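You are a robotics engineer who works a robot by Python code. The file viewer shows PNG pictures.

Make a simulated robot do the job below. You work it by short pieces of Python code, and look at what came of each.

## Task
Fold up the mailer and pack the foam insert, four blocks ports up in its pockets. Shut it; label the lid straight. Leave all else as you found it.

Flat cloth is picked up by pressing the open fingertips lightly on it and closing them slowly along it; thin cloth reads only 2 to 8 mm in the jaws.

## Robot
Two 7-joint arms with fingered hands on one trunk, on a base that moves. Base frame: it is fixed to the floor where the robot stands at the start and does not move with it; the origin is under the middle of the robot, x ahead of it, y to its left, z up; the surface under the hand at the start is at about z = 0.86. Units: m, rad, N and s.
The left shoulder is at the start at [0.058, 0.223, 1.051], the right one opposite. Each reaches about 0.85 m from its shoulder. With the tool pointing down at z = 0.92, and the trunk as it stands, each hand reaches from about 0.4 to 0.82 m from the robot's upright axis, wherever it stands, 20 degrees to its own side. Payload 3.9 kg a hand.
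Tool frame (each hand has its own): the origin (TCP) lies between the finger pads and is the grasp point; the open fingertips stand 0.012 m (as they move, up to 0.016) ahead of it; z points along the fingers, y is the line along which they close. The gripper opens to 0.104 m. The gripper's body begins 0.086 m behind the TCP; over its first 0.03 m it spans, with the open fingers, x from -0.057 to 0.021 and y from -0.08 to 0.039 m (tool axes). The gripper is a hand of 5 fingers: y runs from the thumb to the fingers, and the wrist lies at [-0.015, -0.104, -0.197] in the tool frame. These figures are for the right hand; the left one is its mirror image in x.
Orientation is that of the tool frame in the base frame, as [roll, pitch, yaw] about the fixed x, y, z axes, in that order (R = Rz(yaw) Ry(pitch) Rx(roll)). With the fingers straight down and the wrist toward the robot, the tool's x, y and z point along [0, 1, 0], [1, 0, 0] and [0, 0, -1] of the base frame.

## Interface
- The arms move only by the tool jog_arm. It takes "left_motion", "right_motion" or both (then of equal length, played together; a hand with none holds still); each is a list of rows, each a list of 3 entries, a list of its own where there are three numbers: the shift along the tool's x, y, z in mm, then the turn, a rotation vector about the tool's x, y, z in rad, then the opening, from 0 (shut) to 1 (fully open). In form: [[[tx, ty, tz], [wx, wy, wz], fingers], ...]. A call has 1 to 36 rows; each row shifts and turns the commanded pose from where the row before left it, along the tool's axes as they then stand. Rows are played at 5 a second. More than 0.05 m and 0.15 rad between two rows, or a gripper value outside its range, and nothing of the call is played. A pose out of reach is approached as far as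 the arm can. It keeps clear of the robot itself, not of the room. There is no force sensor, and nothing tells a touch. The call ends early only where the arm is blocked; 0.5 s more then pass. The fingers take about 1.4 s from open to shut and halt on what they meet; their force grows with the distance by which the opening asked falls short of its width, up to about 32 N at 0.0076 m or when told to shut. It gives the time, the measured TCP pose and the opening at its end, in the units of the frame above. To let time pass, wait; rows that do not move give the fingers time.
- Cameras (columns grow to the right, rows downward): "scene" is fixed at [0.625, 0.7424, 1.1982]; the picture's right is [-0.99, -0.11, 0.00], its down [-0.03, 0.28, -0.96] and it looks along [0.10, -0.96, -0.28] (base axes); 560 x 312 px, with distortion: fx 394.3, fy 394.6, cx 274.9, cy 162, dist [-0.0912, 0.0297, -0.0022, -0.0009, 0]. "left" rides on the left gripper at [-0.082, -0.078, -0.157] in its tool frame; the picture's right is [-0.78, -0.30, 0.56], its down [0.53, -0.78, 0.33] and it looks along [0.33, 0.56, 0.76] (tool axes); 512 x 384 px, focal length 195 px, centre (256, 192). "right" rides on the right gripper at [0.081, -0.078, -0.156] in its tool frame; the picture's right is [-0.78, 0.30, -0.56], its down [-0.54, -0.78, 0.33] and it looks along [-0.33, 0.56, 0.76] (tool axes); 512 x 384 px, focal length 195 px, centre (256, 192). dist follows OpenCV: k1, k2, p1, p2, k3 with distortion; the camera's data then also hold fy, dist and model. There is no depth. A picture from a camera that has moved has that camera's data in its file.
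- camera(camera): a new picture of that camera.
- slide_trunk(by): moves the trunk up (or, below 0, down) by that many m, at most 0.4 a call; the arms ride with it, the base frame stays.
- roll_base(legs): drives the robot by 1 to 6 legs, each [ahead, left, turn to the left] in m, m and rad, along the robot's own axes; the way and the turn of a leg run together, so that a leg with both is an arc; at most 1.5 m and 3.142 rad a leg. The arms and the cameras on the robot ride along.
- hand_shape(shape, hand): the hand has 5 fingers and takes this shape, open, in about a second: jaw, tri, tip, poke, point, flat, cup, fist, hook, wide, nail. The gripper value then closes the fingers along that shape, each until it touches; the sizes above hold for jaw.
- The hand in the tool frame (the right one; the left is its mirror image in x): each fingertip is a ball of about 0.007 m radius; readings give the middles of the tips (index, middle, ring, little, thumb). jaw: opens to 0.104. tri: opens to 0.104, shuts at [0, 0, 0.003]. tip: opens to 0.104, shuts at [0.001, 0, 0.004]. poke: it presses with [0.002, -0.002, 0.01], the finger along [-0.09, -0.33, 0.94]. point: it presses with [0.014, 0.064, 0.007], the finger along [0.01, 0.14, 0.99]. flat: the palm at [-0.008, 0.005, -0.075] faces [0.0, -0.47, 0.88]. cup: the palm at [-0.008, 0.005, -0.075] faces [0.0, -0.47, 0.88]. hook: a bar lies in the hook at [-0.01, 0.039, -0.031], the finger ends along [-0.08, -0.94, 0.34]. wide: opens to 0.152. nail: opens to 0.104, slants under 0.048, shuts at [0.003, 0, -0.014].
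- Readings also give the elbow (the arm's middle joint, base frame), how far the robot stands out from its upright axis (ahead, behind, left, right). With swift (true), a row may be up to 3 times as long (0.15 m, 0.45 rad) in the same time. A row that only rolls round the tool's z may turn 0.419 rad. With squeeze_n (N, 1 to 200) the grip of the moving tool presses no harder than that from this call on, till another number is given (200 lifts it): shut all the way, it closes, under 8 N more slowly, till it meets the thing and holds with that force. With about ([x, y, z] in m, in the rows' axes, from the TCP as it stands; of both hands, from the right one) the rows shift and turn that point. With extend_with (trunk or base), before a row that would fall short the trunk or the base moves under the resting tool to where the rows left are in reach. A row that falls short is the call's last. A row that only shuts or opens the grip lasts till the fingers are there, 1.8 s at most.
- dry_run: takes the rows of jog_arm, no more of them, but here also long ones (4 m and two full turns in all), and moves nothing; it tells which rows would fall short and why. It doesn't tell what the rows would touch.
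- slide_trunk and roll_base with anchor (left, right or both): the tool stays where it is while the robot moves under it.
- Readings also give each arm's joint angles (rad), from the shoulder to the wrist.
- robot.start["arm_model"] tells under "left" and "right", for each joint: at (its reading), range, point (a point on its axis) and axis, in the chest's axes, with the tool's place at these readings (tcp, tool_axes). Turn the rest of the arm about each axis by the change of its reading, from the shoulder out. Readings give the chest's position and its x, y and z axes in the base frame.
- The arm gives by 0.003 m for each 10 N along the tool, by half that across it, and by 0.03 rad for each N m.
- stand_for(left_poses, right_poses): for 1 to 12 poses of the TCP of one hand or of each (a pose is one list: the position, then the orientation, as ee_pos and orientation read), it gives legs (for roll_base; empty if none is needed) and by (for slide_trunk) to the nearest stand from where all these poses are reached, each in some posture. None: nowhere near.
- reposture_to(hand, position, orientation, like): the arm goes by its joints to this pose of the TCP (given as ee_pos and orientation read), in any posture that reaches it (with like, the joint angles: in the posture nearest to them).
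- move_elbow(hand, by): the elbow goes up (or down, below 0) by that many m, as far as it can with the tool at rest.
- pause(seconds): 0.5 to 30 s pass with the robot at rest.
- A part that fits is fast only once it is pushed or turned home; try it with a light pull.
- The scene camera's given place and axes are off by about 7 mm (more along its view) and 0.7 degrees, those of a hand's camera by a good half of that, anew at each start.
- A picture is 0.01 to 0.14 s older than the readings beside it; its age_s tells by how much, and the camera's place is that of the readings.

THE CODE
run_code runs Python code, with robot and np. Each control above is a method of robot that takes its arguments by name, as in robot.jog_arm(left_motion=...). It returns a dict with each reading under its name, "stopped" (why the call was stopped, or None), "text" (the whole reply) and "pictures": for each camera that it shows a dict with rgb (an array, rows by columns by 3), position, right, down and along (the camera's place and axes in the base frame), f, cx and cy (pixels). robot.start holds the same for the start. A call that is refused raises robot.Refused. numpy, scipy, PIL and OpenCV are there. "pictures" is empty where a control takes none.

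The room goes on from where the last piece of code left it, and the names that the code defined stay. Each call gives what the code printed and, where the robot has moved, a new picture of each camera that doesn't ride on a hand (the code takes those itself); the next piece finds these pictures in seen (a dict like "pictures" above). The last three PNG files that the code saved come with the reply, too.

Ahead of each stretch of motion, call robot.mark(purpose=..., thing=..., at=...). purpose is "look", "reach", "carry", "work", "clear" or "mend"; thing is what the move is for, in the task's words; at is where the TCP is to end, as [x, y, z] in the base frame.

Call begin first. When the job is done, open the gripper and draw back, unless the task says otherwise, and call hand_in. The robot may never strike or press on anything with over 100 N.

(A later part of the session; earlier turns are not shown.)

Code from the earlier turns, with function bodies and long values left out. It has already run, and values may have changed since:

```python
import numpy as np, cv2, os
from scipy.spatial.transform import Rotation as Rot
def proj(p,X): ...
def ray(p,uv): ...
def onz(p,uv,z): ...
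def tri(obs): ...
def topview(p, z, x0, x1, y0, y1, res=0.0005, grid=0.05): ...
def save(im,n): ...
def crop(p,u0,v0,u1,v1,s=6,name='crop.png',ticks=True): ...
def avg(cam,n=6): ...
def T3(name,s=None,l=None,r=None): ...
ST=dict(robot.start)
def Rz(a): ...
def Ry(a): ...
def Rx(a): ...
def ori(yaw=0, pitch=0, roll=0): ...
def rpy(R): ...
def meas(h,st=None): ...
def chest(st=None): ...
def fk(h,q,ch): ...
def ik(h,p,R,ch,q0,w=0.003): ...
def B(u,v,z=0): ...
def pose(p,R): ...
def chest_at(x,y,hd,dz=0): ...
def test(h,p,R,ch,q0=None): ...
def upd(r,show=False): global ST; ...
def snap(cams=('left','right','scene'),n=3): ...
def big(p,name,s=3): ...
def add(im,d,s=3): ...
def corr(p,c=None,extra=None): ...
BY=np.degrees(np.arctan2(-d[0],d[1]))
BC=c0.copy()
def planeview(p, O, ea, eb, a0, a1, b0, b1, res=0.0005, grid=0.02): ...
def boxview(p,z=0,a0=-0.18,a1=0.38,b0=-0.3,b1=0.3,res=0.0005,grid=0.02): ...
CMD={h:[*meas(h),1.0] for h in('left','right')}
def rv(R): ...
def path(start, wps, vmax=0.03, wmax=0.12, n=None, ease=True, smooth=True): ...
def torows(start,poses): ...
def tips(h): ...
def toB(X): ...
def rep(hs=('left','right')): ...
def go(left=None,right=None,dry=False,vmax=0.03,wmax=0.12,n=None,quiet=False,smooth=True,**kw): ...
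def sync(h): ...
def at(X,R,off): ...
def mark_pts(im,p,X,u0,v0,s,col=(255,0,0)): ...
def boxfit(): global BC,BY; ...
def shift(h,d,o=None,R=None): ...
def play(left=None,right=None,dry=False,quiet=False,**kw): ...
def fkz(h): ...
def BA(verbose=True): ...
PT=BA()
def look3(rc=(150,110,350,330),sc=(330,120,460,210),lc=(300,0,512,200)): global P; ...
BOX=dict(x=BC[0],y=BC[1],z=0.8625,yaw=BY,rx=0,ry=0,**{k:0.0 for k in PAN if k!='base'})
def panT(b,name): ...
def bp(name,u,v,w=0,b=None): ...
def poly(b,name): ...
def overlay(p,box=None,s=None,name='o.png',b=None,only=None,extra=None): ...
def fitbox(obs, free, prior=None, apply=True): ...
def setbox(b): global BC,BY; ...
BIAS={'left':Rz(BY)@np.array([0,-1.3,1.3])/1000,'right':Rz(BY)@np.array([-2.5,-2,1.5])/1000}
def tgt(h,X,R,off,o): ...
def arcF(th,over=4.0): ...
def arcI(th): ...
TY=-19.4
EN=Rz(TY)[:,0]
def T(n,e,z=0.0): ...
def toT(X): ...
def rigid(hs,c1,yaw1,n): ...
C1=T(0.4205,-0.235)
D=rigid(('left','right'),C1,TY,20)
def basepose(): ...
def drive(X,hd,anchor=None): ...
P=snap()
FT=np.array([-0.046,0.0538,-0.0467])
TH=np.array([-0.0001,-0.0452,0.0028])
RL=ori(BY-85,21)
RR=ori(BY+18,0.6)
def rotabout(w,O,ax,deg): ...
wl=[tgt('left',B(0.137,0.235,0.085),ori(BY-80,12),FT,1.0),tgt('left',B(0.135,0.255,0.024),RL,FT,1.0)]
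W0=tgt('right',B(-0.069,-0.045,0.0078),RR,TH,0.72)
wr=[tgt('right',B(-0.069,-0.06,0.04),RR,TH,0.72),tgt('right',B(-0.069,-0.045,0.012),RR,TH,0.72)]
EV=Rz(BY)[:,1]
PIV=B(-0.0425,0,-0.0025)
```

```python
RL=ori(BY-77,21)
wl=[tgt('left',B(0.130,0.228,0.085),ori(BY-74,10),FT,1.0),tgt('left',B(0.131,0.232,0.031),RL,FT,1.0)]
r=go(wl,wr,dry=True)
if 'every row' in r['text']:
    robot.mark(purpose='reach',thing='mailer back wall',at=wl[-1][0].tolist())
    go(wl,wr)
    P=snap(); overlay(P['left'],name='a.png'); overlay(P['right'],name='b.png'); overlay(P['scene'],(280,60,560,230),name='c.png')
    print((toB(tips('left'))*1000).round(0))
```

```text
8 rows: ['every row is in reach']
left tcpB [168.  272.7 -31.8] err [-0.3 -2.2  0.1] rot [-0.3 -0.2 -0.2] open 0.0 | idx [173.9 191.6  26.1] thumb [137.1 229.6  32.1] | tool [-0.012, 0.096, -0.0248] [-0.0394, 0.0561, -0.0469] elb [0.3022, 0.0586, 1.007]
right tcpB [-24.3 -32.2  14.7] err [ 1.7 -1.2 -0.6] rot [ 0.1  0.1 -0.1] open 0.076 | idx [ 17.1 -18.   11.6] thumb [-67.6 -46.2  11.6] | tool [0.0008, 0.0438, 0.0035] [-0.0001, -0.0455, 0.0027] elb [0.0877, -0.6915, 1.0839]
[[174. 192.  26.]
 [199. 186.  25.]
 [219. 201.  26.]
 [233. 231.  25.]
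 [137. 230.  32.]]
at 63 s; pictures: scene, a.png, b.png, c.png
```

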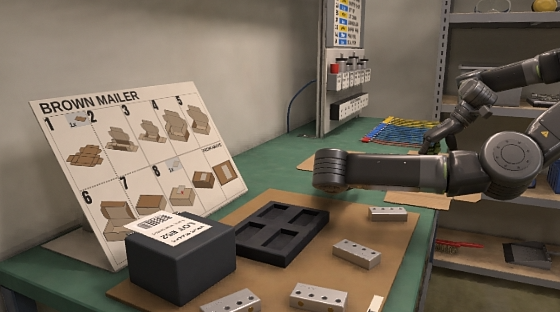

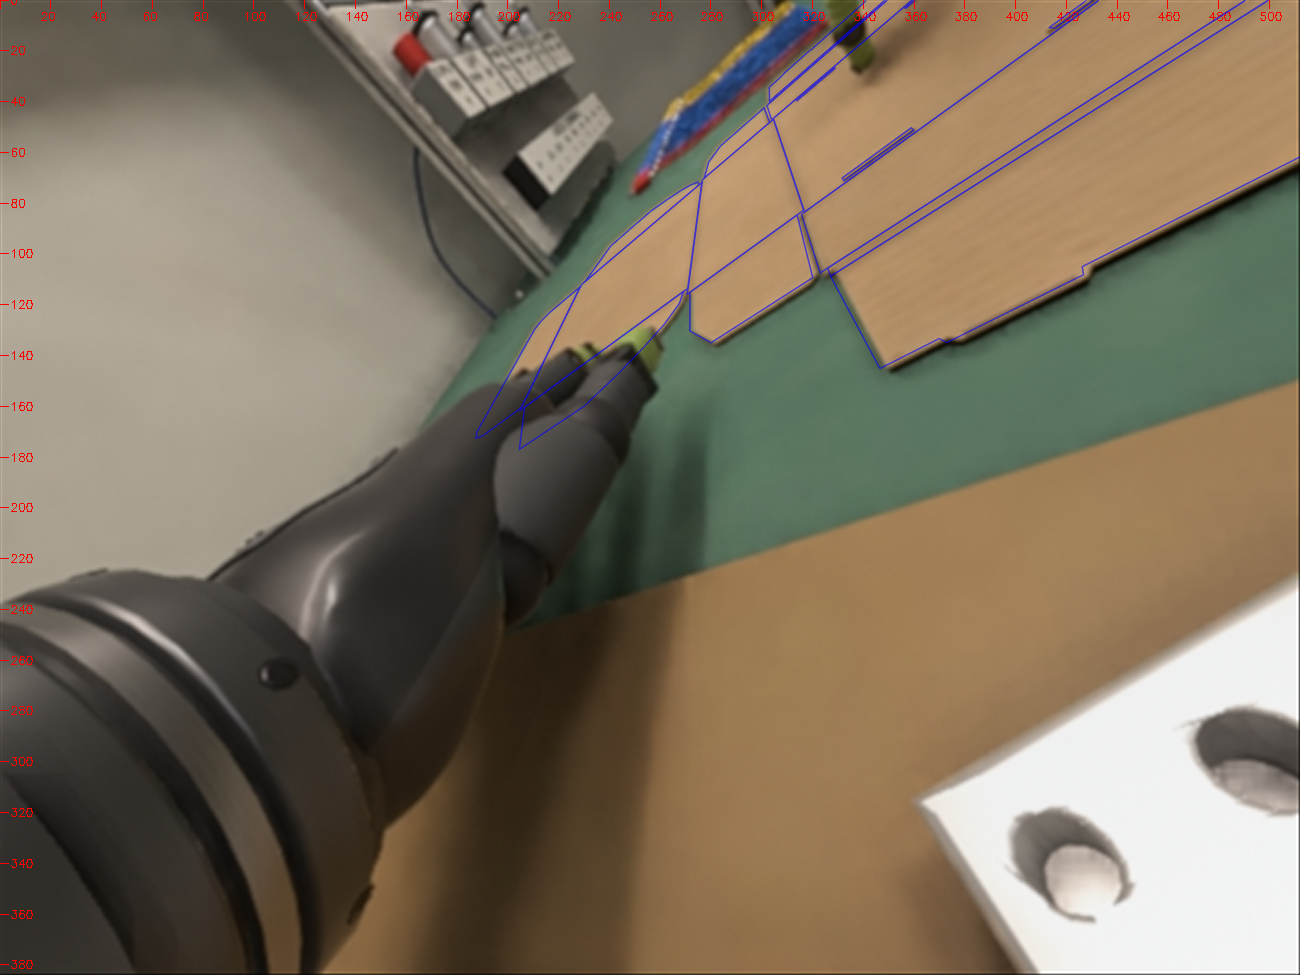

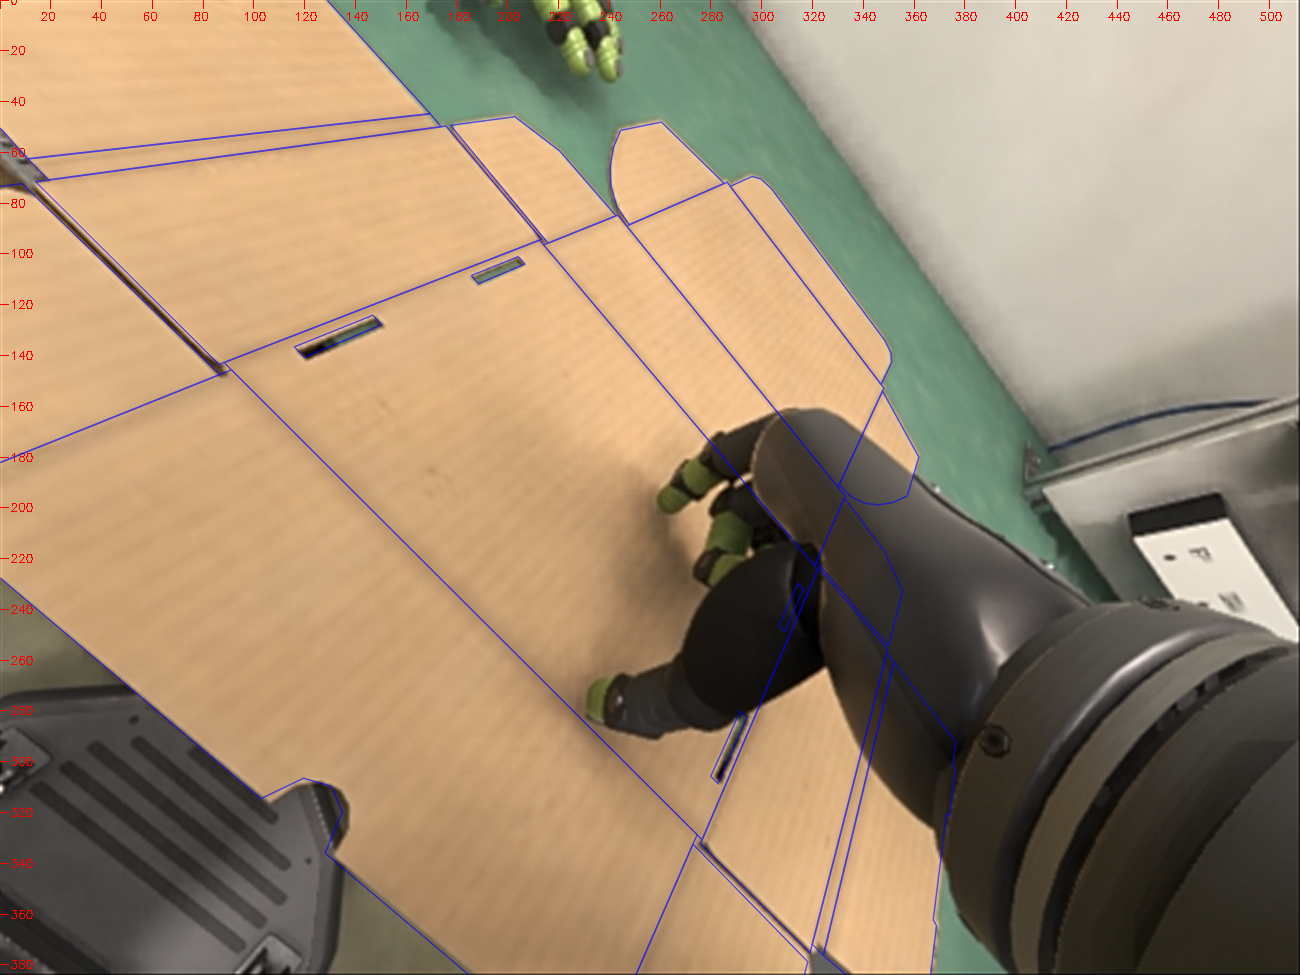

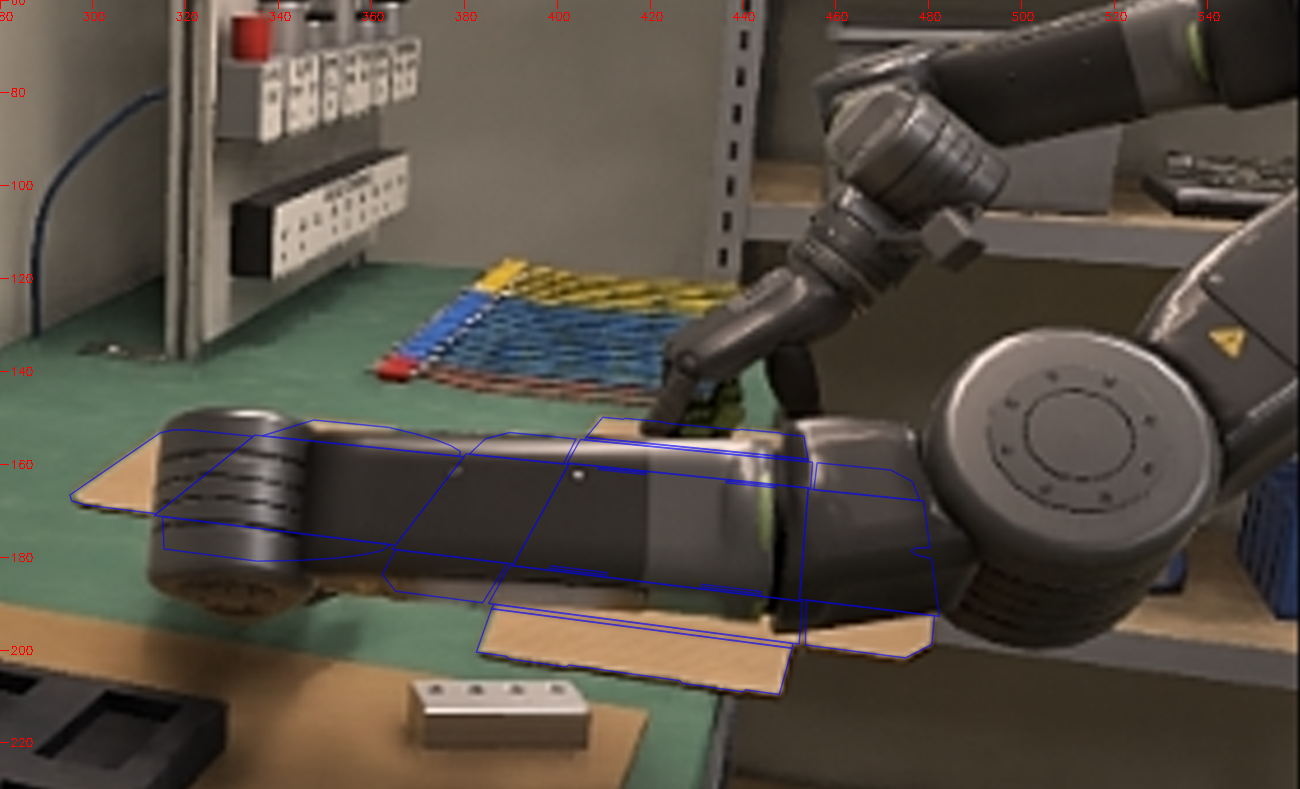

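```python
FT=np.array(ST['left_fingertips'][4]); BIAS['right']=Rz(BY)@np.array([1.2,-1.5,-0.3])/1000; BIAS['left']=Rz(BY)@np.array([-0.2,-1.5,0])/1000
W0=tgt('right',B(-0.069,-0.045,0.0080),RR,TH,0.72)
robot.mark(purpose='work',thing='mailer base (tip its rear up)',at=rotabout(W0,PIV,-EV,20)[0].tolist())
play(right=[rotabout(W0,PIV,-EV,a) for a in(1.5,4,7,10,13,16,18.5,20)])
P=snap(); b=dict(BOX); tau=18; c=PIV+Rot.from_rotvec(-EV*np.radians(tau)).apply(BC-PIV); b.update(x=c[0],y=c[1],z=c[2],ry=-tau)
overlay(P['left'],name='a.png',b=b); overlay(P['right'],name='b.png',b=b)
```

```text
right tcpB [-32.9 -31.9  19. ] err [ 0.1 -2.5  3.1] rot [0.2 0.5 0.1] open 0.0736 | idx [  7.2 -17.6  29.9] thumb [-72.2 -47.4   1. ] | tool [0.0008, 0.0438, 0.0035] [-0.0013, -0.0458, 0.0034] elb [0.0871, -0.6758, 1.0556]
at 65 s; pictures: scene, a.png, b.png
```

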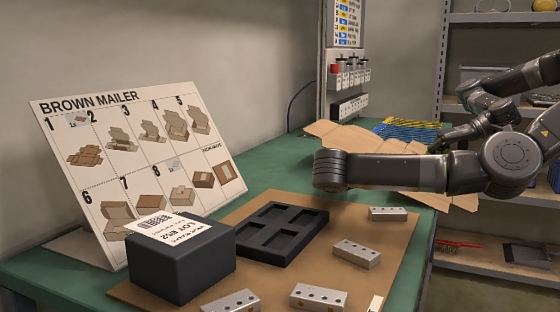

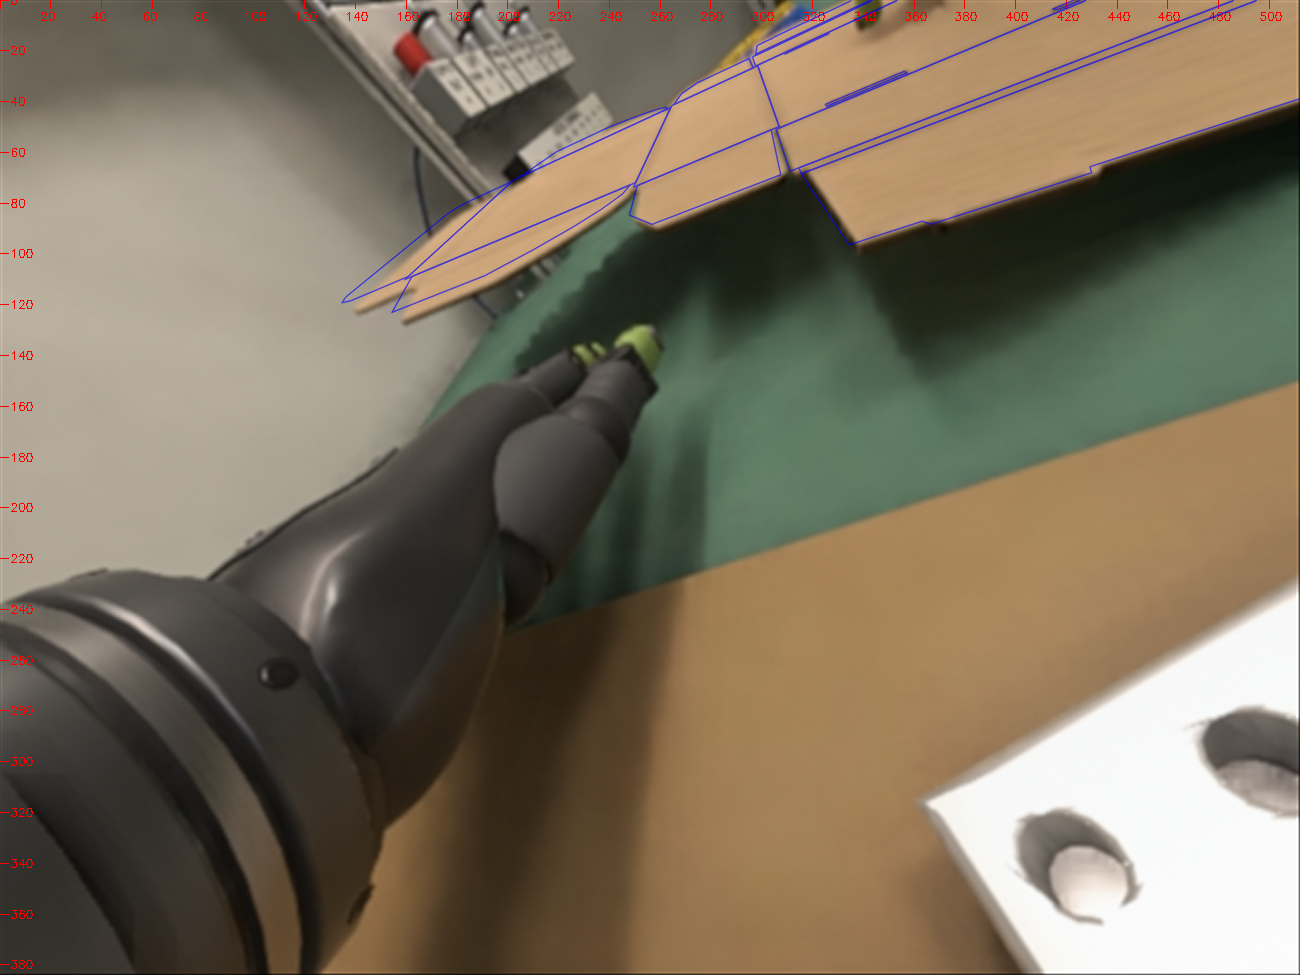

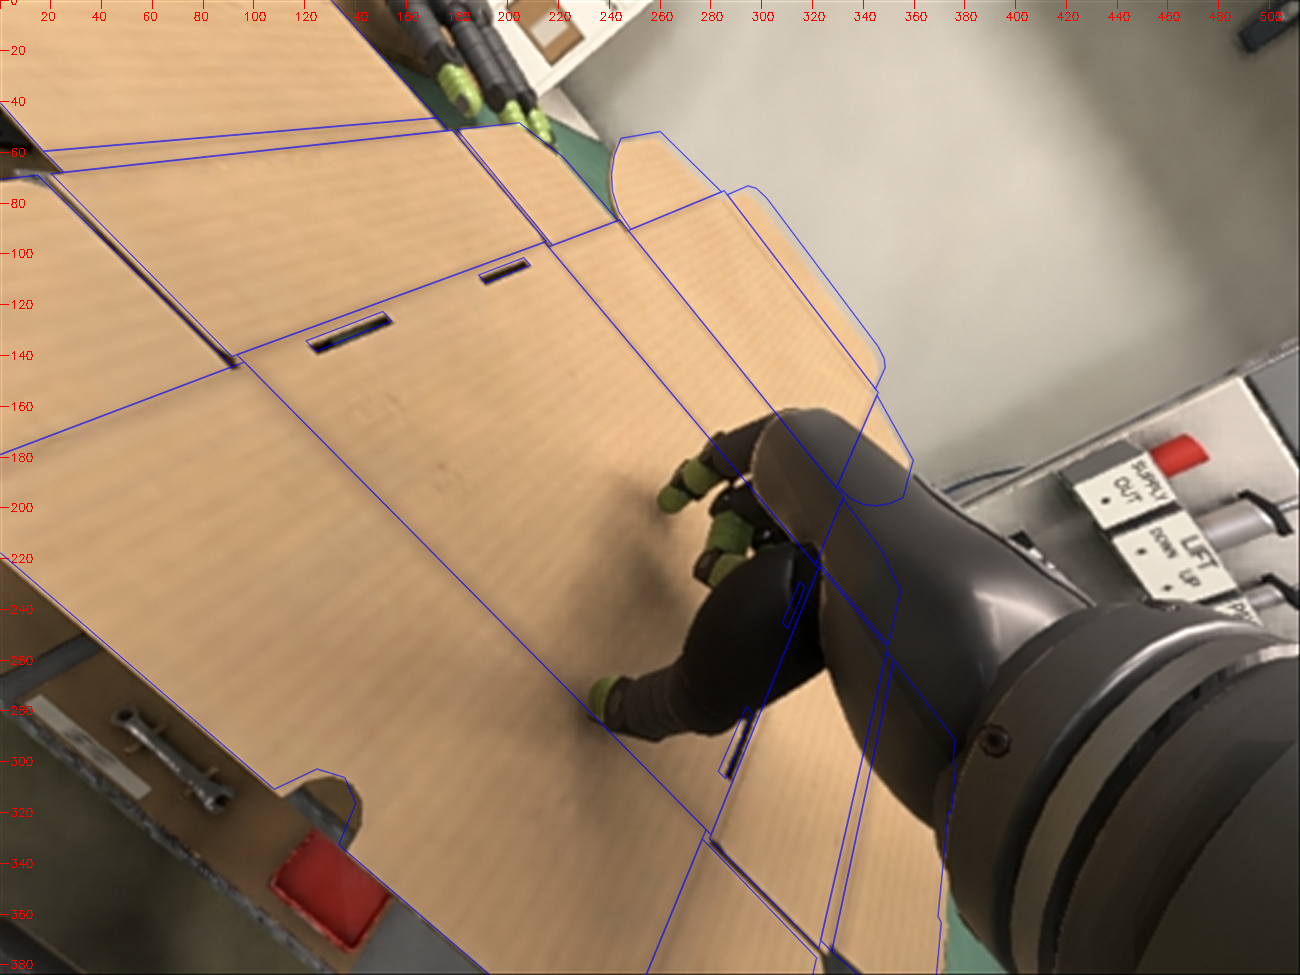

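```python
robot.mark(purpose='reach',thing='mailer back wall',at=tgt('left',B(0.134,0.092,0.029),RL,FT,1.0)[0].tolist())
go([tgt('left',B(0.134,0.19,0.027),RL,FT,1.0),tgt('left',B(0.134,0.090,0.027),RL,FT,1.0)],vmax=0.022)
robot.mark(purpose='work',thing='mailer base (hold it down)',at=B(0,0.03,0.01).tolist())
IX=np.array([0.0004,0.0442,0.0038]); RR=ori(BY+33,0)
w=[rotabout(W0,PIV,-EV,10),(W0[0]+[0,0,0.014],ori(BY+20,6),0.72),tgt('right',B(0.034,0.05,0.032),ori(BY+33,4),IX,0.72)]
go(right=w,vmax=0.015,wmax=0.07)
P=snap(); overlay(P['left'],name='a.png'); overlay(P['right'],name='b.png')
```

```text
left tcpB [166.3 133.5 -36.9] err [ 1.7 -1.5 -0. ] rot [-0.2 -0.2 -0.1] open 0.0 | idx [172.3  52.3  20.9] thumb [135.5  90.2  26.9] | tool [-0.012, 0.096, -0.0248] [-0.0394, 0.0561, -0.0469] elb [0.2836, 0.0264, 0.9751]
right tcpB [-0.8 24.  33. ] err [ 3.4 -3.  -0. ] rot [-0.3  0.1 -0.1] open 0.0757 | idx [35.7 48.5 32.5] thumb [-38.   -1.   27.5] | tool [0.0008, 0.0438, 0.0035] [-0.0008, -0.0451, 0.0025] elb [0.1179, -0.6698, 1.1041]
at 70 s; pictures: scene, a.png, b.png
```

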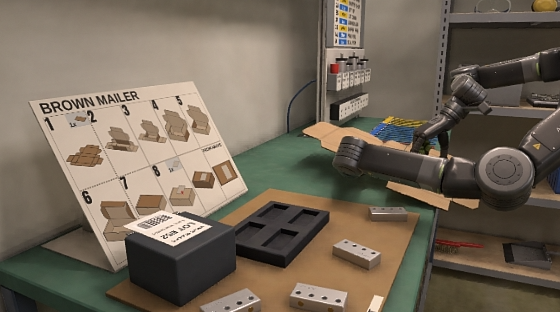

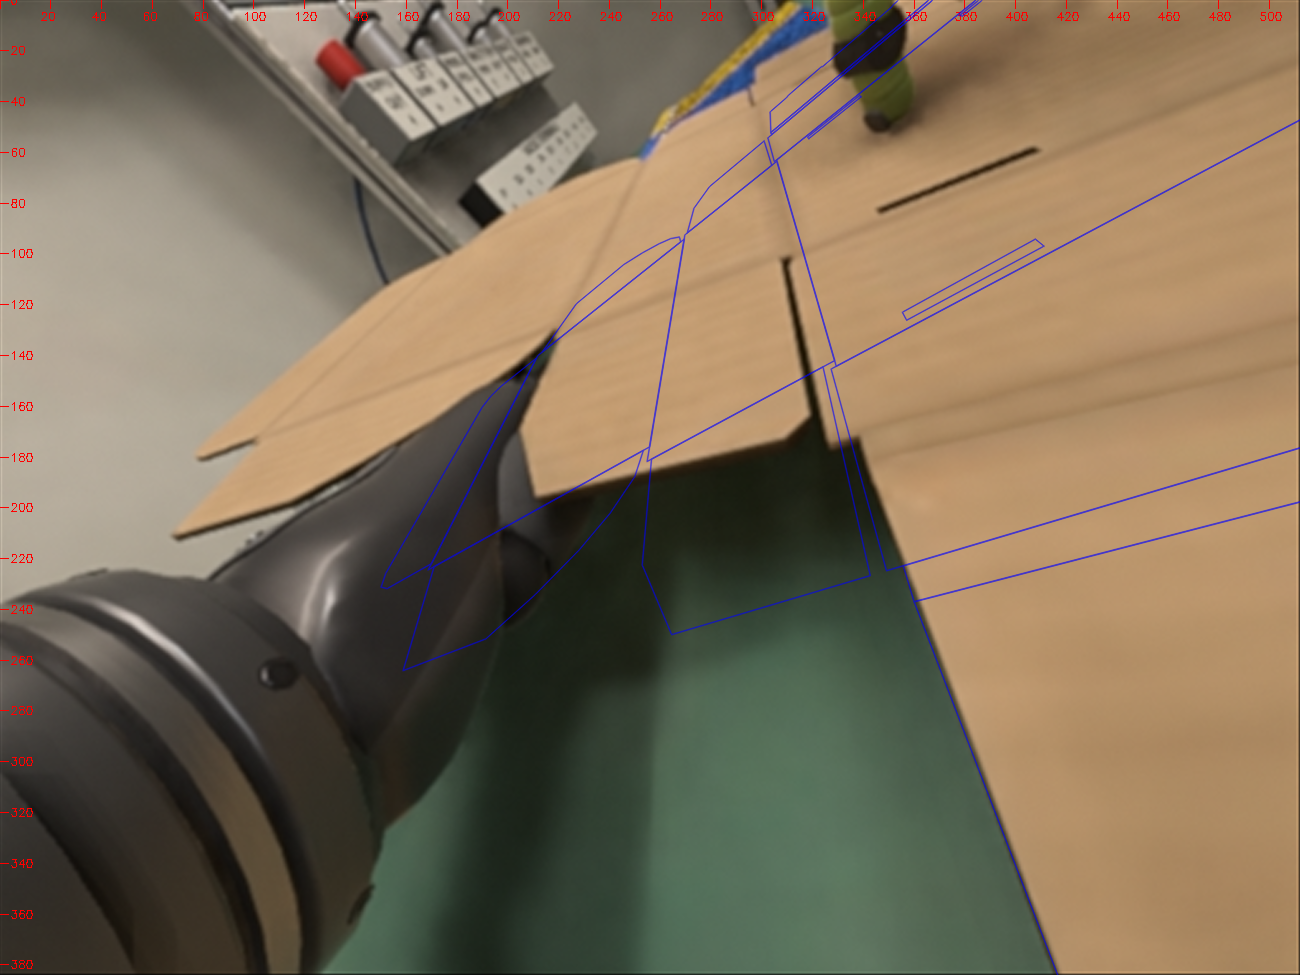

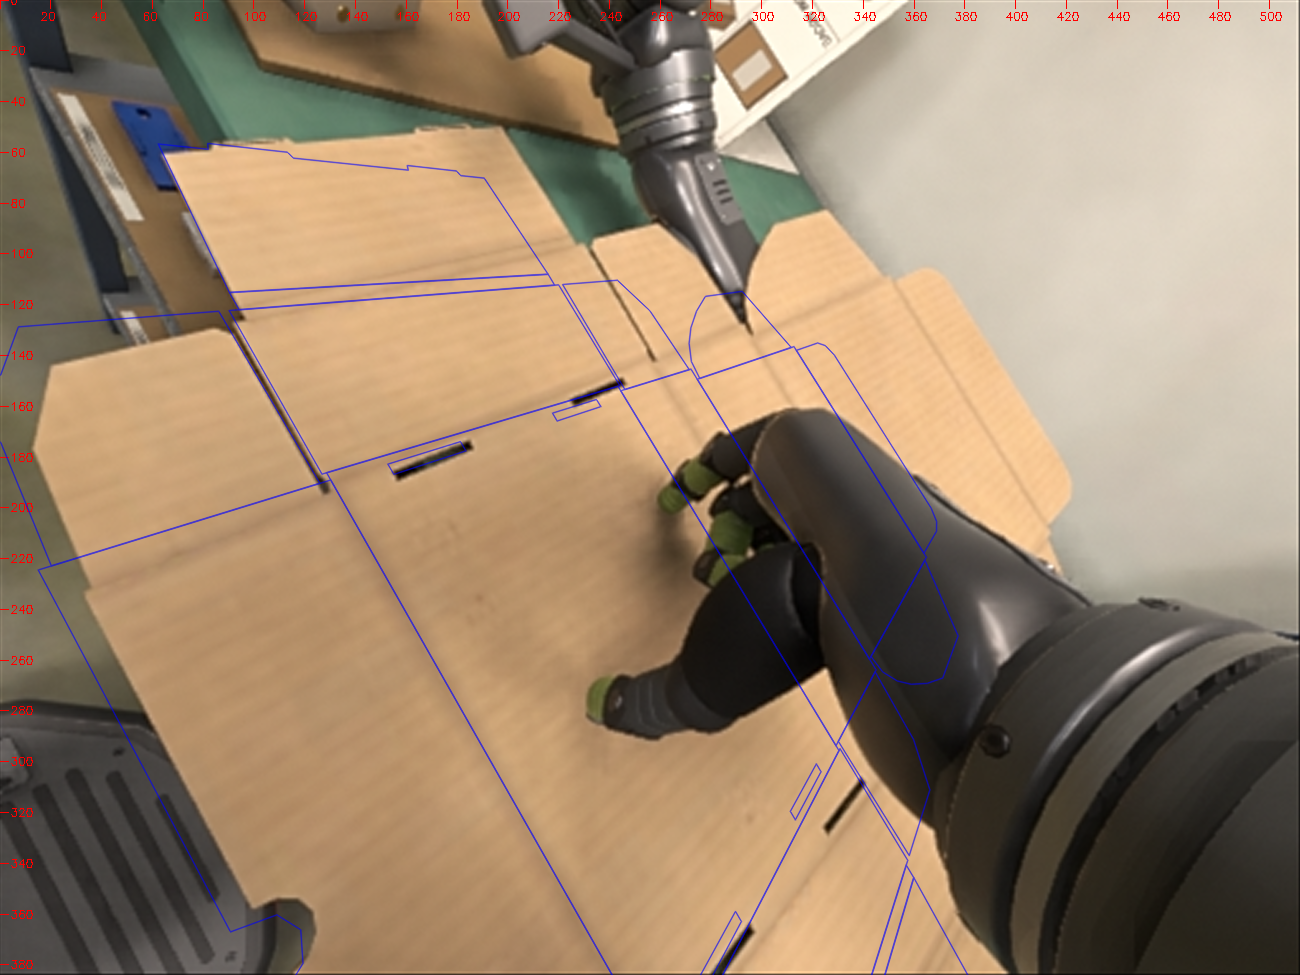

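```python
BIAS['right']=Rz(BY)@np.array([2.0,-2.0,0])/1000; BIAS['left']=Rz(BY)@np.array([0.5,-1.5,0])/1000
def arcB(th,r=60,off=10,v=0.090):
    t=np.radians(th); u=76.5+r*np.cos(t)+off*np.sin(t); z=r*np.sin(t)-off*np.cos(t)
    return tgt('left',B(u/1000,v,z/1000),ori(BY-77,21+min(7,max(0,th-30)*0.3)),FT,1.0)
robot.mark(purpose='work',thing='mailer back wall',at=arcB(90)[0].tolist())
go([arcB(36),arcB(44)],[tgt('right',B(0.033,0.05,0.014),ori(BY+33,-1),IX,0.72),tgt('right',B(0.033,0.05,0.0030),ori(BY+33,-1),IX,0.72)],n=8)
b=dict(BOX); b.update(back=44)
P=snap(); overlay(P['left'],name='a.png',b=b); overlay(P['right'],name='b.png',b=b)
```

```text
left tcpB [157.3 128.9 -33.1] err [-0.3 -1.4 -1.3] rot [-0.1 -0.4 -0.1] open 0.0 | idx [161.8  52.3  30.1] thumb [124.3  89.8  32.5] | tool [-0.0122, 0.0955, -0.0249] [-0.0404, 0.056, -0.0464] elb [0.2764, 0.0314, 0.9654]
right tcpB [-1.5 25.8 15.2] err [ 4.3 -1.8  7.6] rot [ 0.5 -1.6 -0. ] open 0.0756 | idx [36.1 50.7 11.6] thumb [-38.9   0.6  12.2] | tool [0.0004, 0.0451, 0.0041] [-0.0008, -0.0451, 0.0025] elb [0.1235, -0.6598, 1.095]
at 72 s; pictures: scene, a.png, b.png
```

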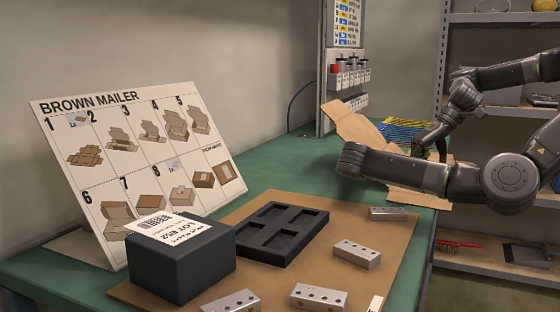

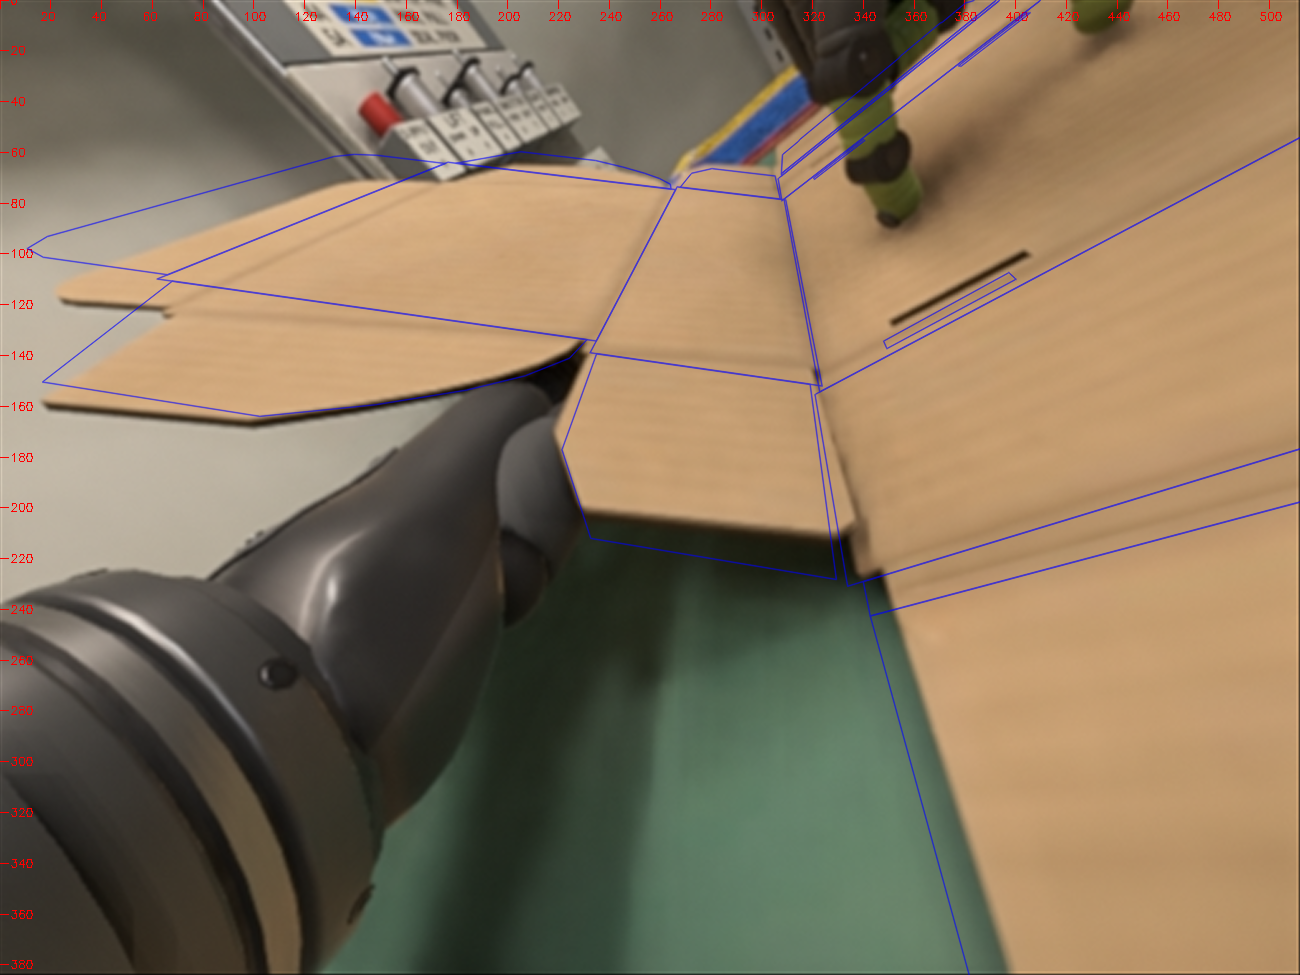

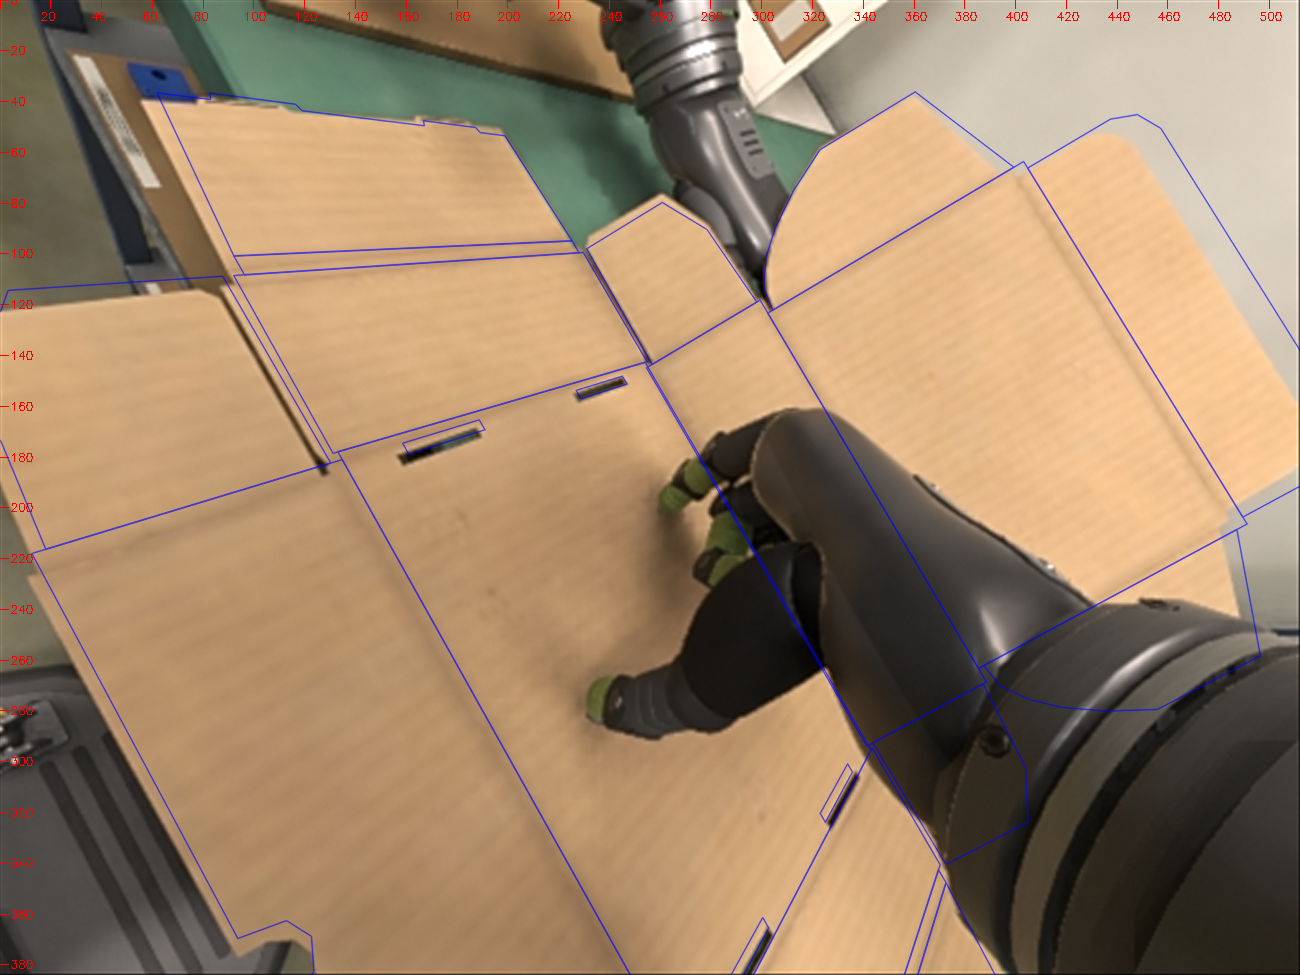

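```python
setbox(dict(x=BOX['x']-0.003*EN[0],y=BOX['y']-0.003*EN[1]))
ths=[50,57,64,71,78,85,91,96,100,103]
L_=[arcB(t,v=0.090-0.015*min(1,(t-44)/30)) for t in ths]
R2=path(CMD['right'],[tgt('right',B(0.034,0.05,0.0018),ori(BY+33,1),IX,0.72)],n=5)
play(left=L_,right=R2)
b=dict(BOX); b.update(back=103)
P=snap(); overlay(P['left'],name='a.png',b=b); overlay(P['right'],name='b.png',b=b); overlay(P['scene'],(280,40,560,230),name='c.png',b=b)
```

```text
left tcpB [105.7 111.9  -4.6] err [ 1.3 -0.3  2.4] rot [-0.4  0.4  0.3] open 0.0 | idx [111.1  37.9  61.9] thumb [73.  75.6 63.6] | tool [-0.0122, 0.096, -0.0236] [-0.0406, 0.0568, -0.0465] elb [0.2466, 0.0696, 0.9453]
right tcpB [-3.6 28.  12.3] err [1.3 0.5 7.5] rot [0.1 0.3 0.3] open 0.0778 | idx [34.7 52.9  9.2] thumb [-43.2   2.5   8.3] | tool [-0.0002, 0.0457, 0.0037] [0.0003, -0.0471, 0.0034] elb [0.1219, -0.6655, 1.0915]
at 75 s; pictures: scene, a.png, b.png, c.png
```

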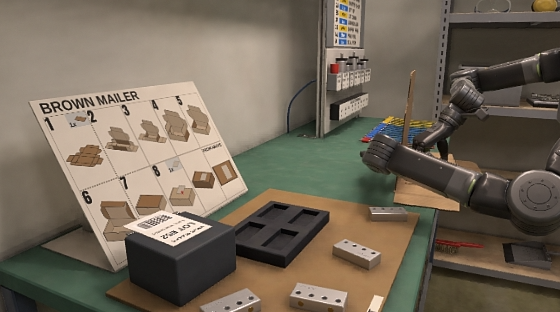

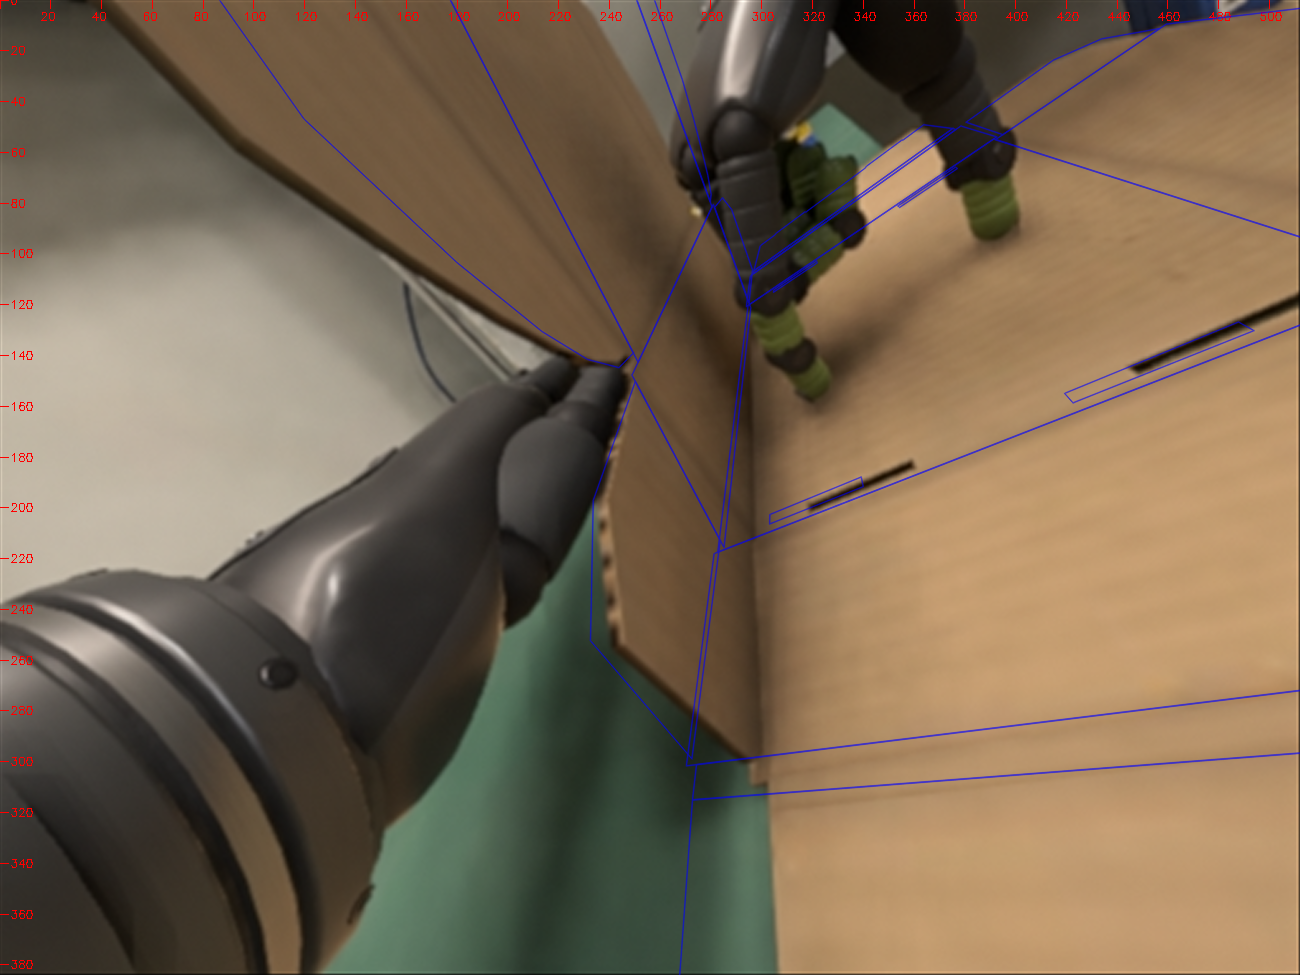

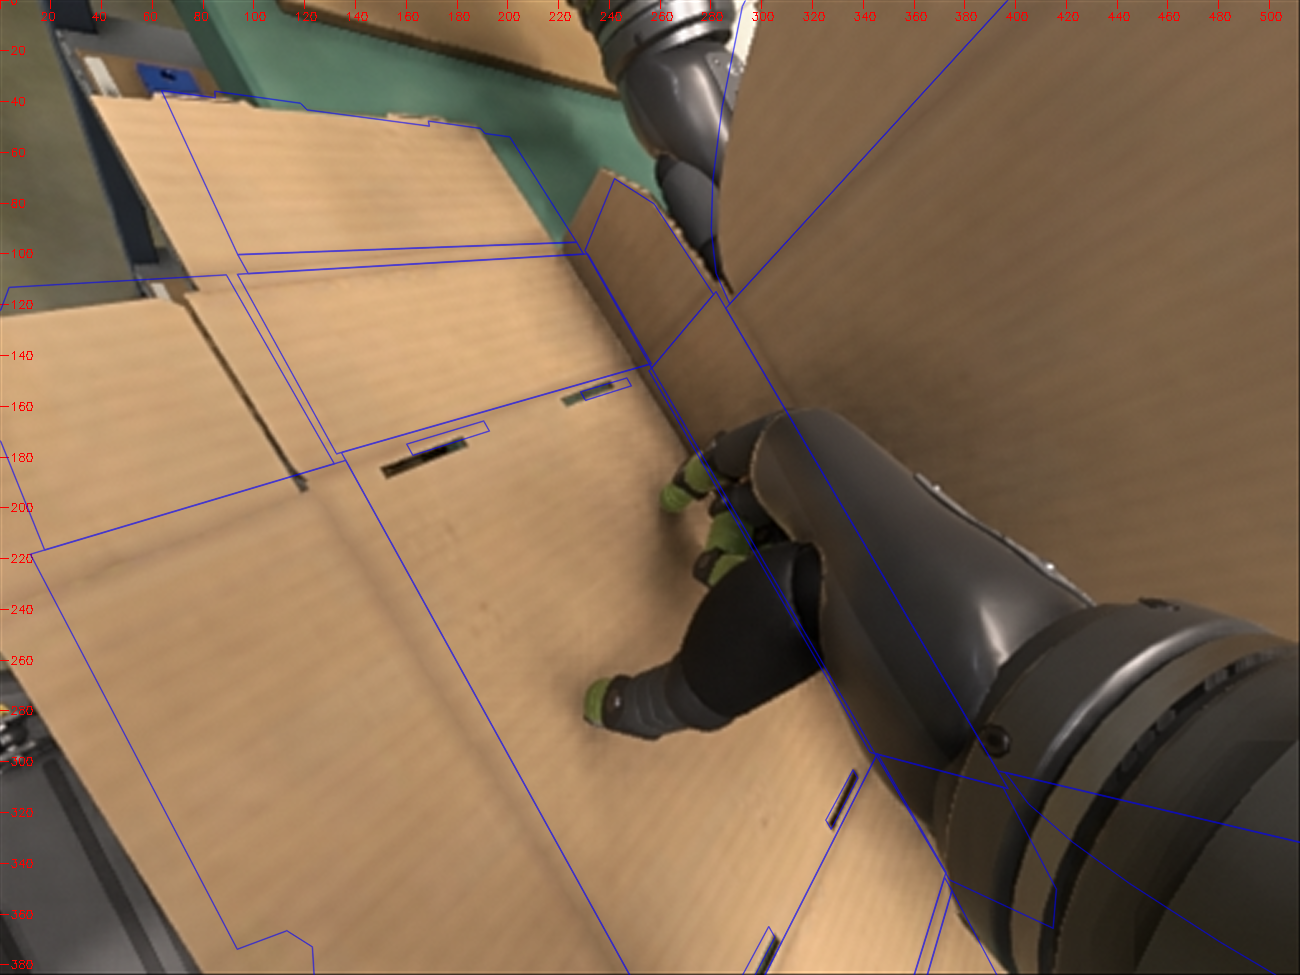

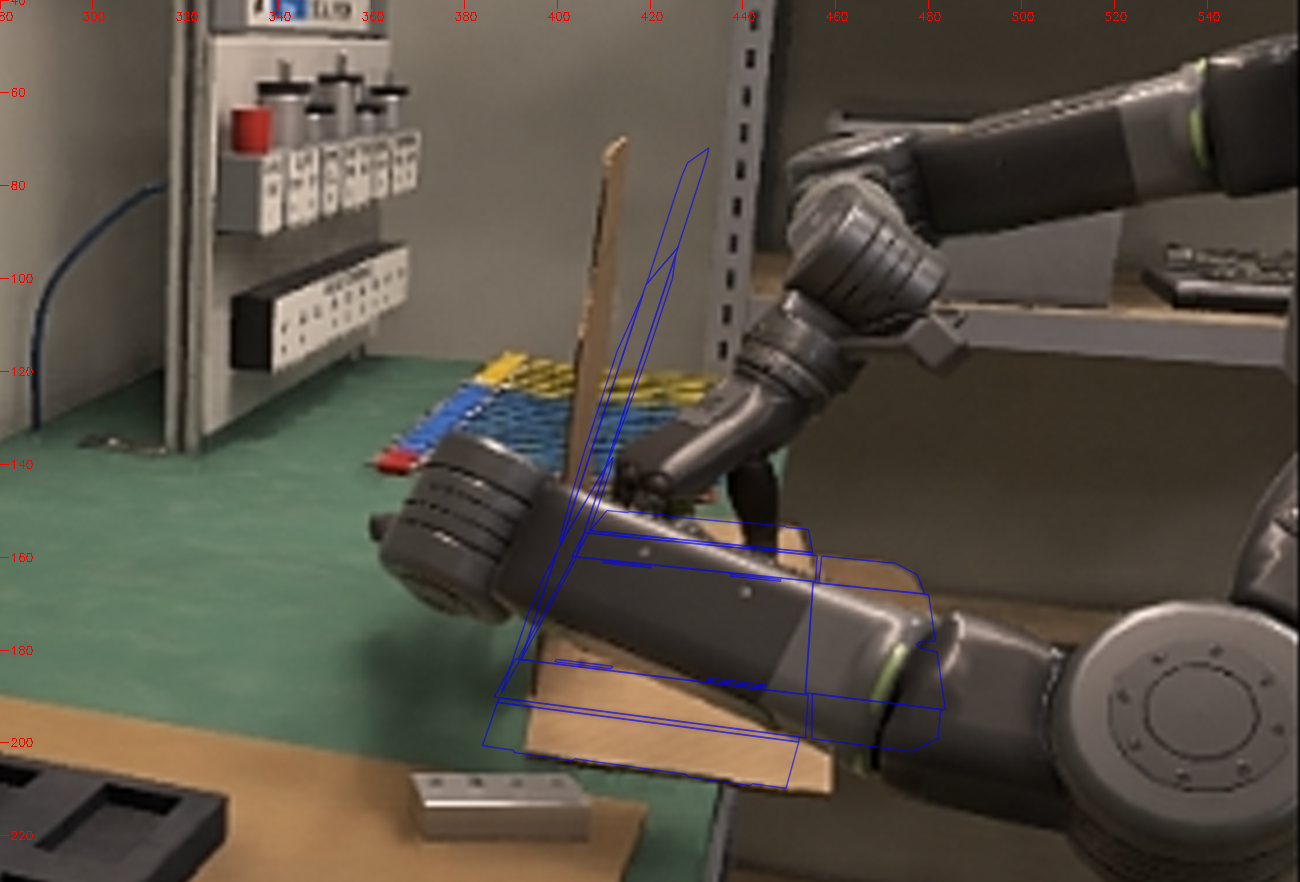

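```python
l,r,s=P['left'],P['right'],P['scene']
BOX['back']=90
fitbox([(l,'base',41,112,338.5,191.5),(l,'base',-25.5,112,446,146),(l,'earBL',128,187,243,255),(l,'lid',147,110,248,140),(l,'wingL',212,167,93,58),
 (r,'base',-41,112,167,180.5),(r,'base',41,112,231.5,155),(r,'inL',-71,261,36,38),(r,'inL',71,261,189,51),(r,'base',41,-112,332,315),(r,'base',-78.5,116,119,192.5),(r,'earBL',128,187,237.5,67),(r,'lid',147,110,288,116),
 (s,'tuck',356,-95,414,70.5),(s,'inL',-71,261,459,210.5)],['x','y','yaw','back','lid','earBL','ry'])
print(toT(BC)); rep()
overlay(P['left'],name='a.png'); overlay(P['right'],name='b.png')
```

```text
{'x': np.float64(0.3093), 'y': np.float64(-0.3599), 'yaw': np.float64(-16.5), 'back': np.float64(93.1), 'lid': np.float64(-2.7), 'earBL': np.float64(0.9), 'ry': np.float64(-0.5)} res [[-3.2, -0.6], [-2.3, -1.7], [-0.8, -7.2], [-0.3, 0.4], [0.2, -0.0], [-0.6, -1.0], [-0.0, -0.0], [-0.5, -0.5], [-1.5, -0.3], [-1.0, 0.3], [-0.1, -0.4], [-1.0, 0.1], [-2.8, -0.6], [-0.3, -0.8], [-0.5, -0.1]]
[ 0.41123136 -0.23669504  0.        ]
left tcpB [118.1 108.2  -4.6] err [ 1.3 -0.3  2.4] rot [-0.4  0.4  0.3] open 0.0 | idx [120.1  34.1  61.9] thumb [83.8 73.4 63.6] | tool [-0.0122, 0.096, -0.0236] [-0.0406, 0.0568, -0.0465] elb [0.2466, 0.0696, 0.9453]
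right tcpB [ 5.  29.5 12.3] err [1.3 0.4 7.5] rot [0.1 0.3 0.3] open 0.0778 | idx [44.5 52.6  9.2] thumb [-35.7   5.8   8.3] | tool [-0.0002, 0.0457, 0.0037] [0.0003, -0.0471, 0.0034] elb [0.1219, -0.6655, 1.0915]
at 75 s; pictures: a.png, b.png
```

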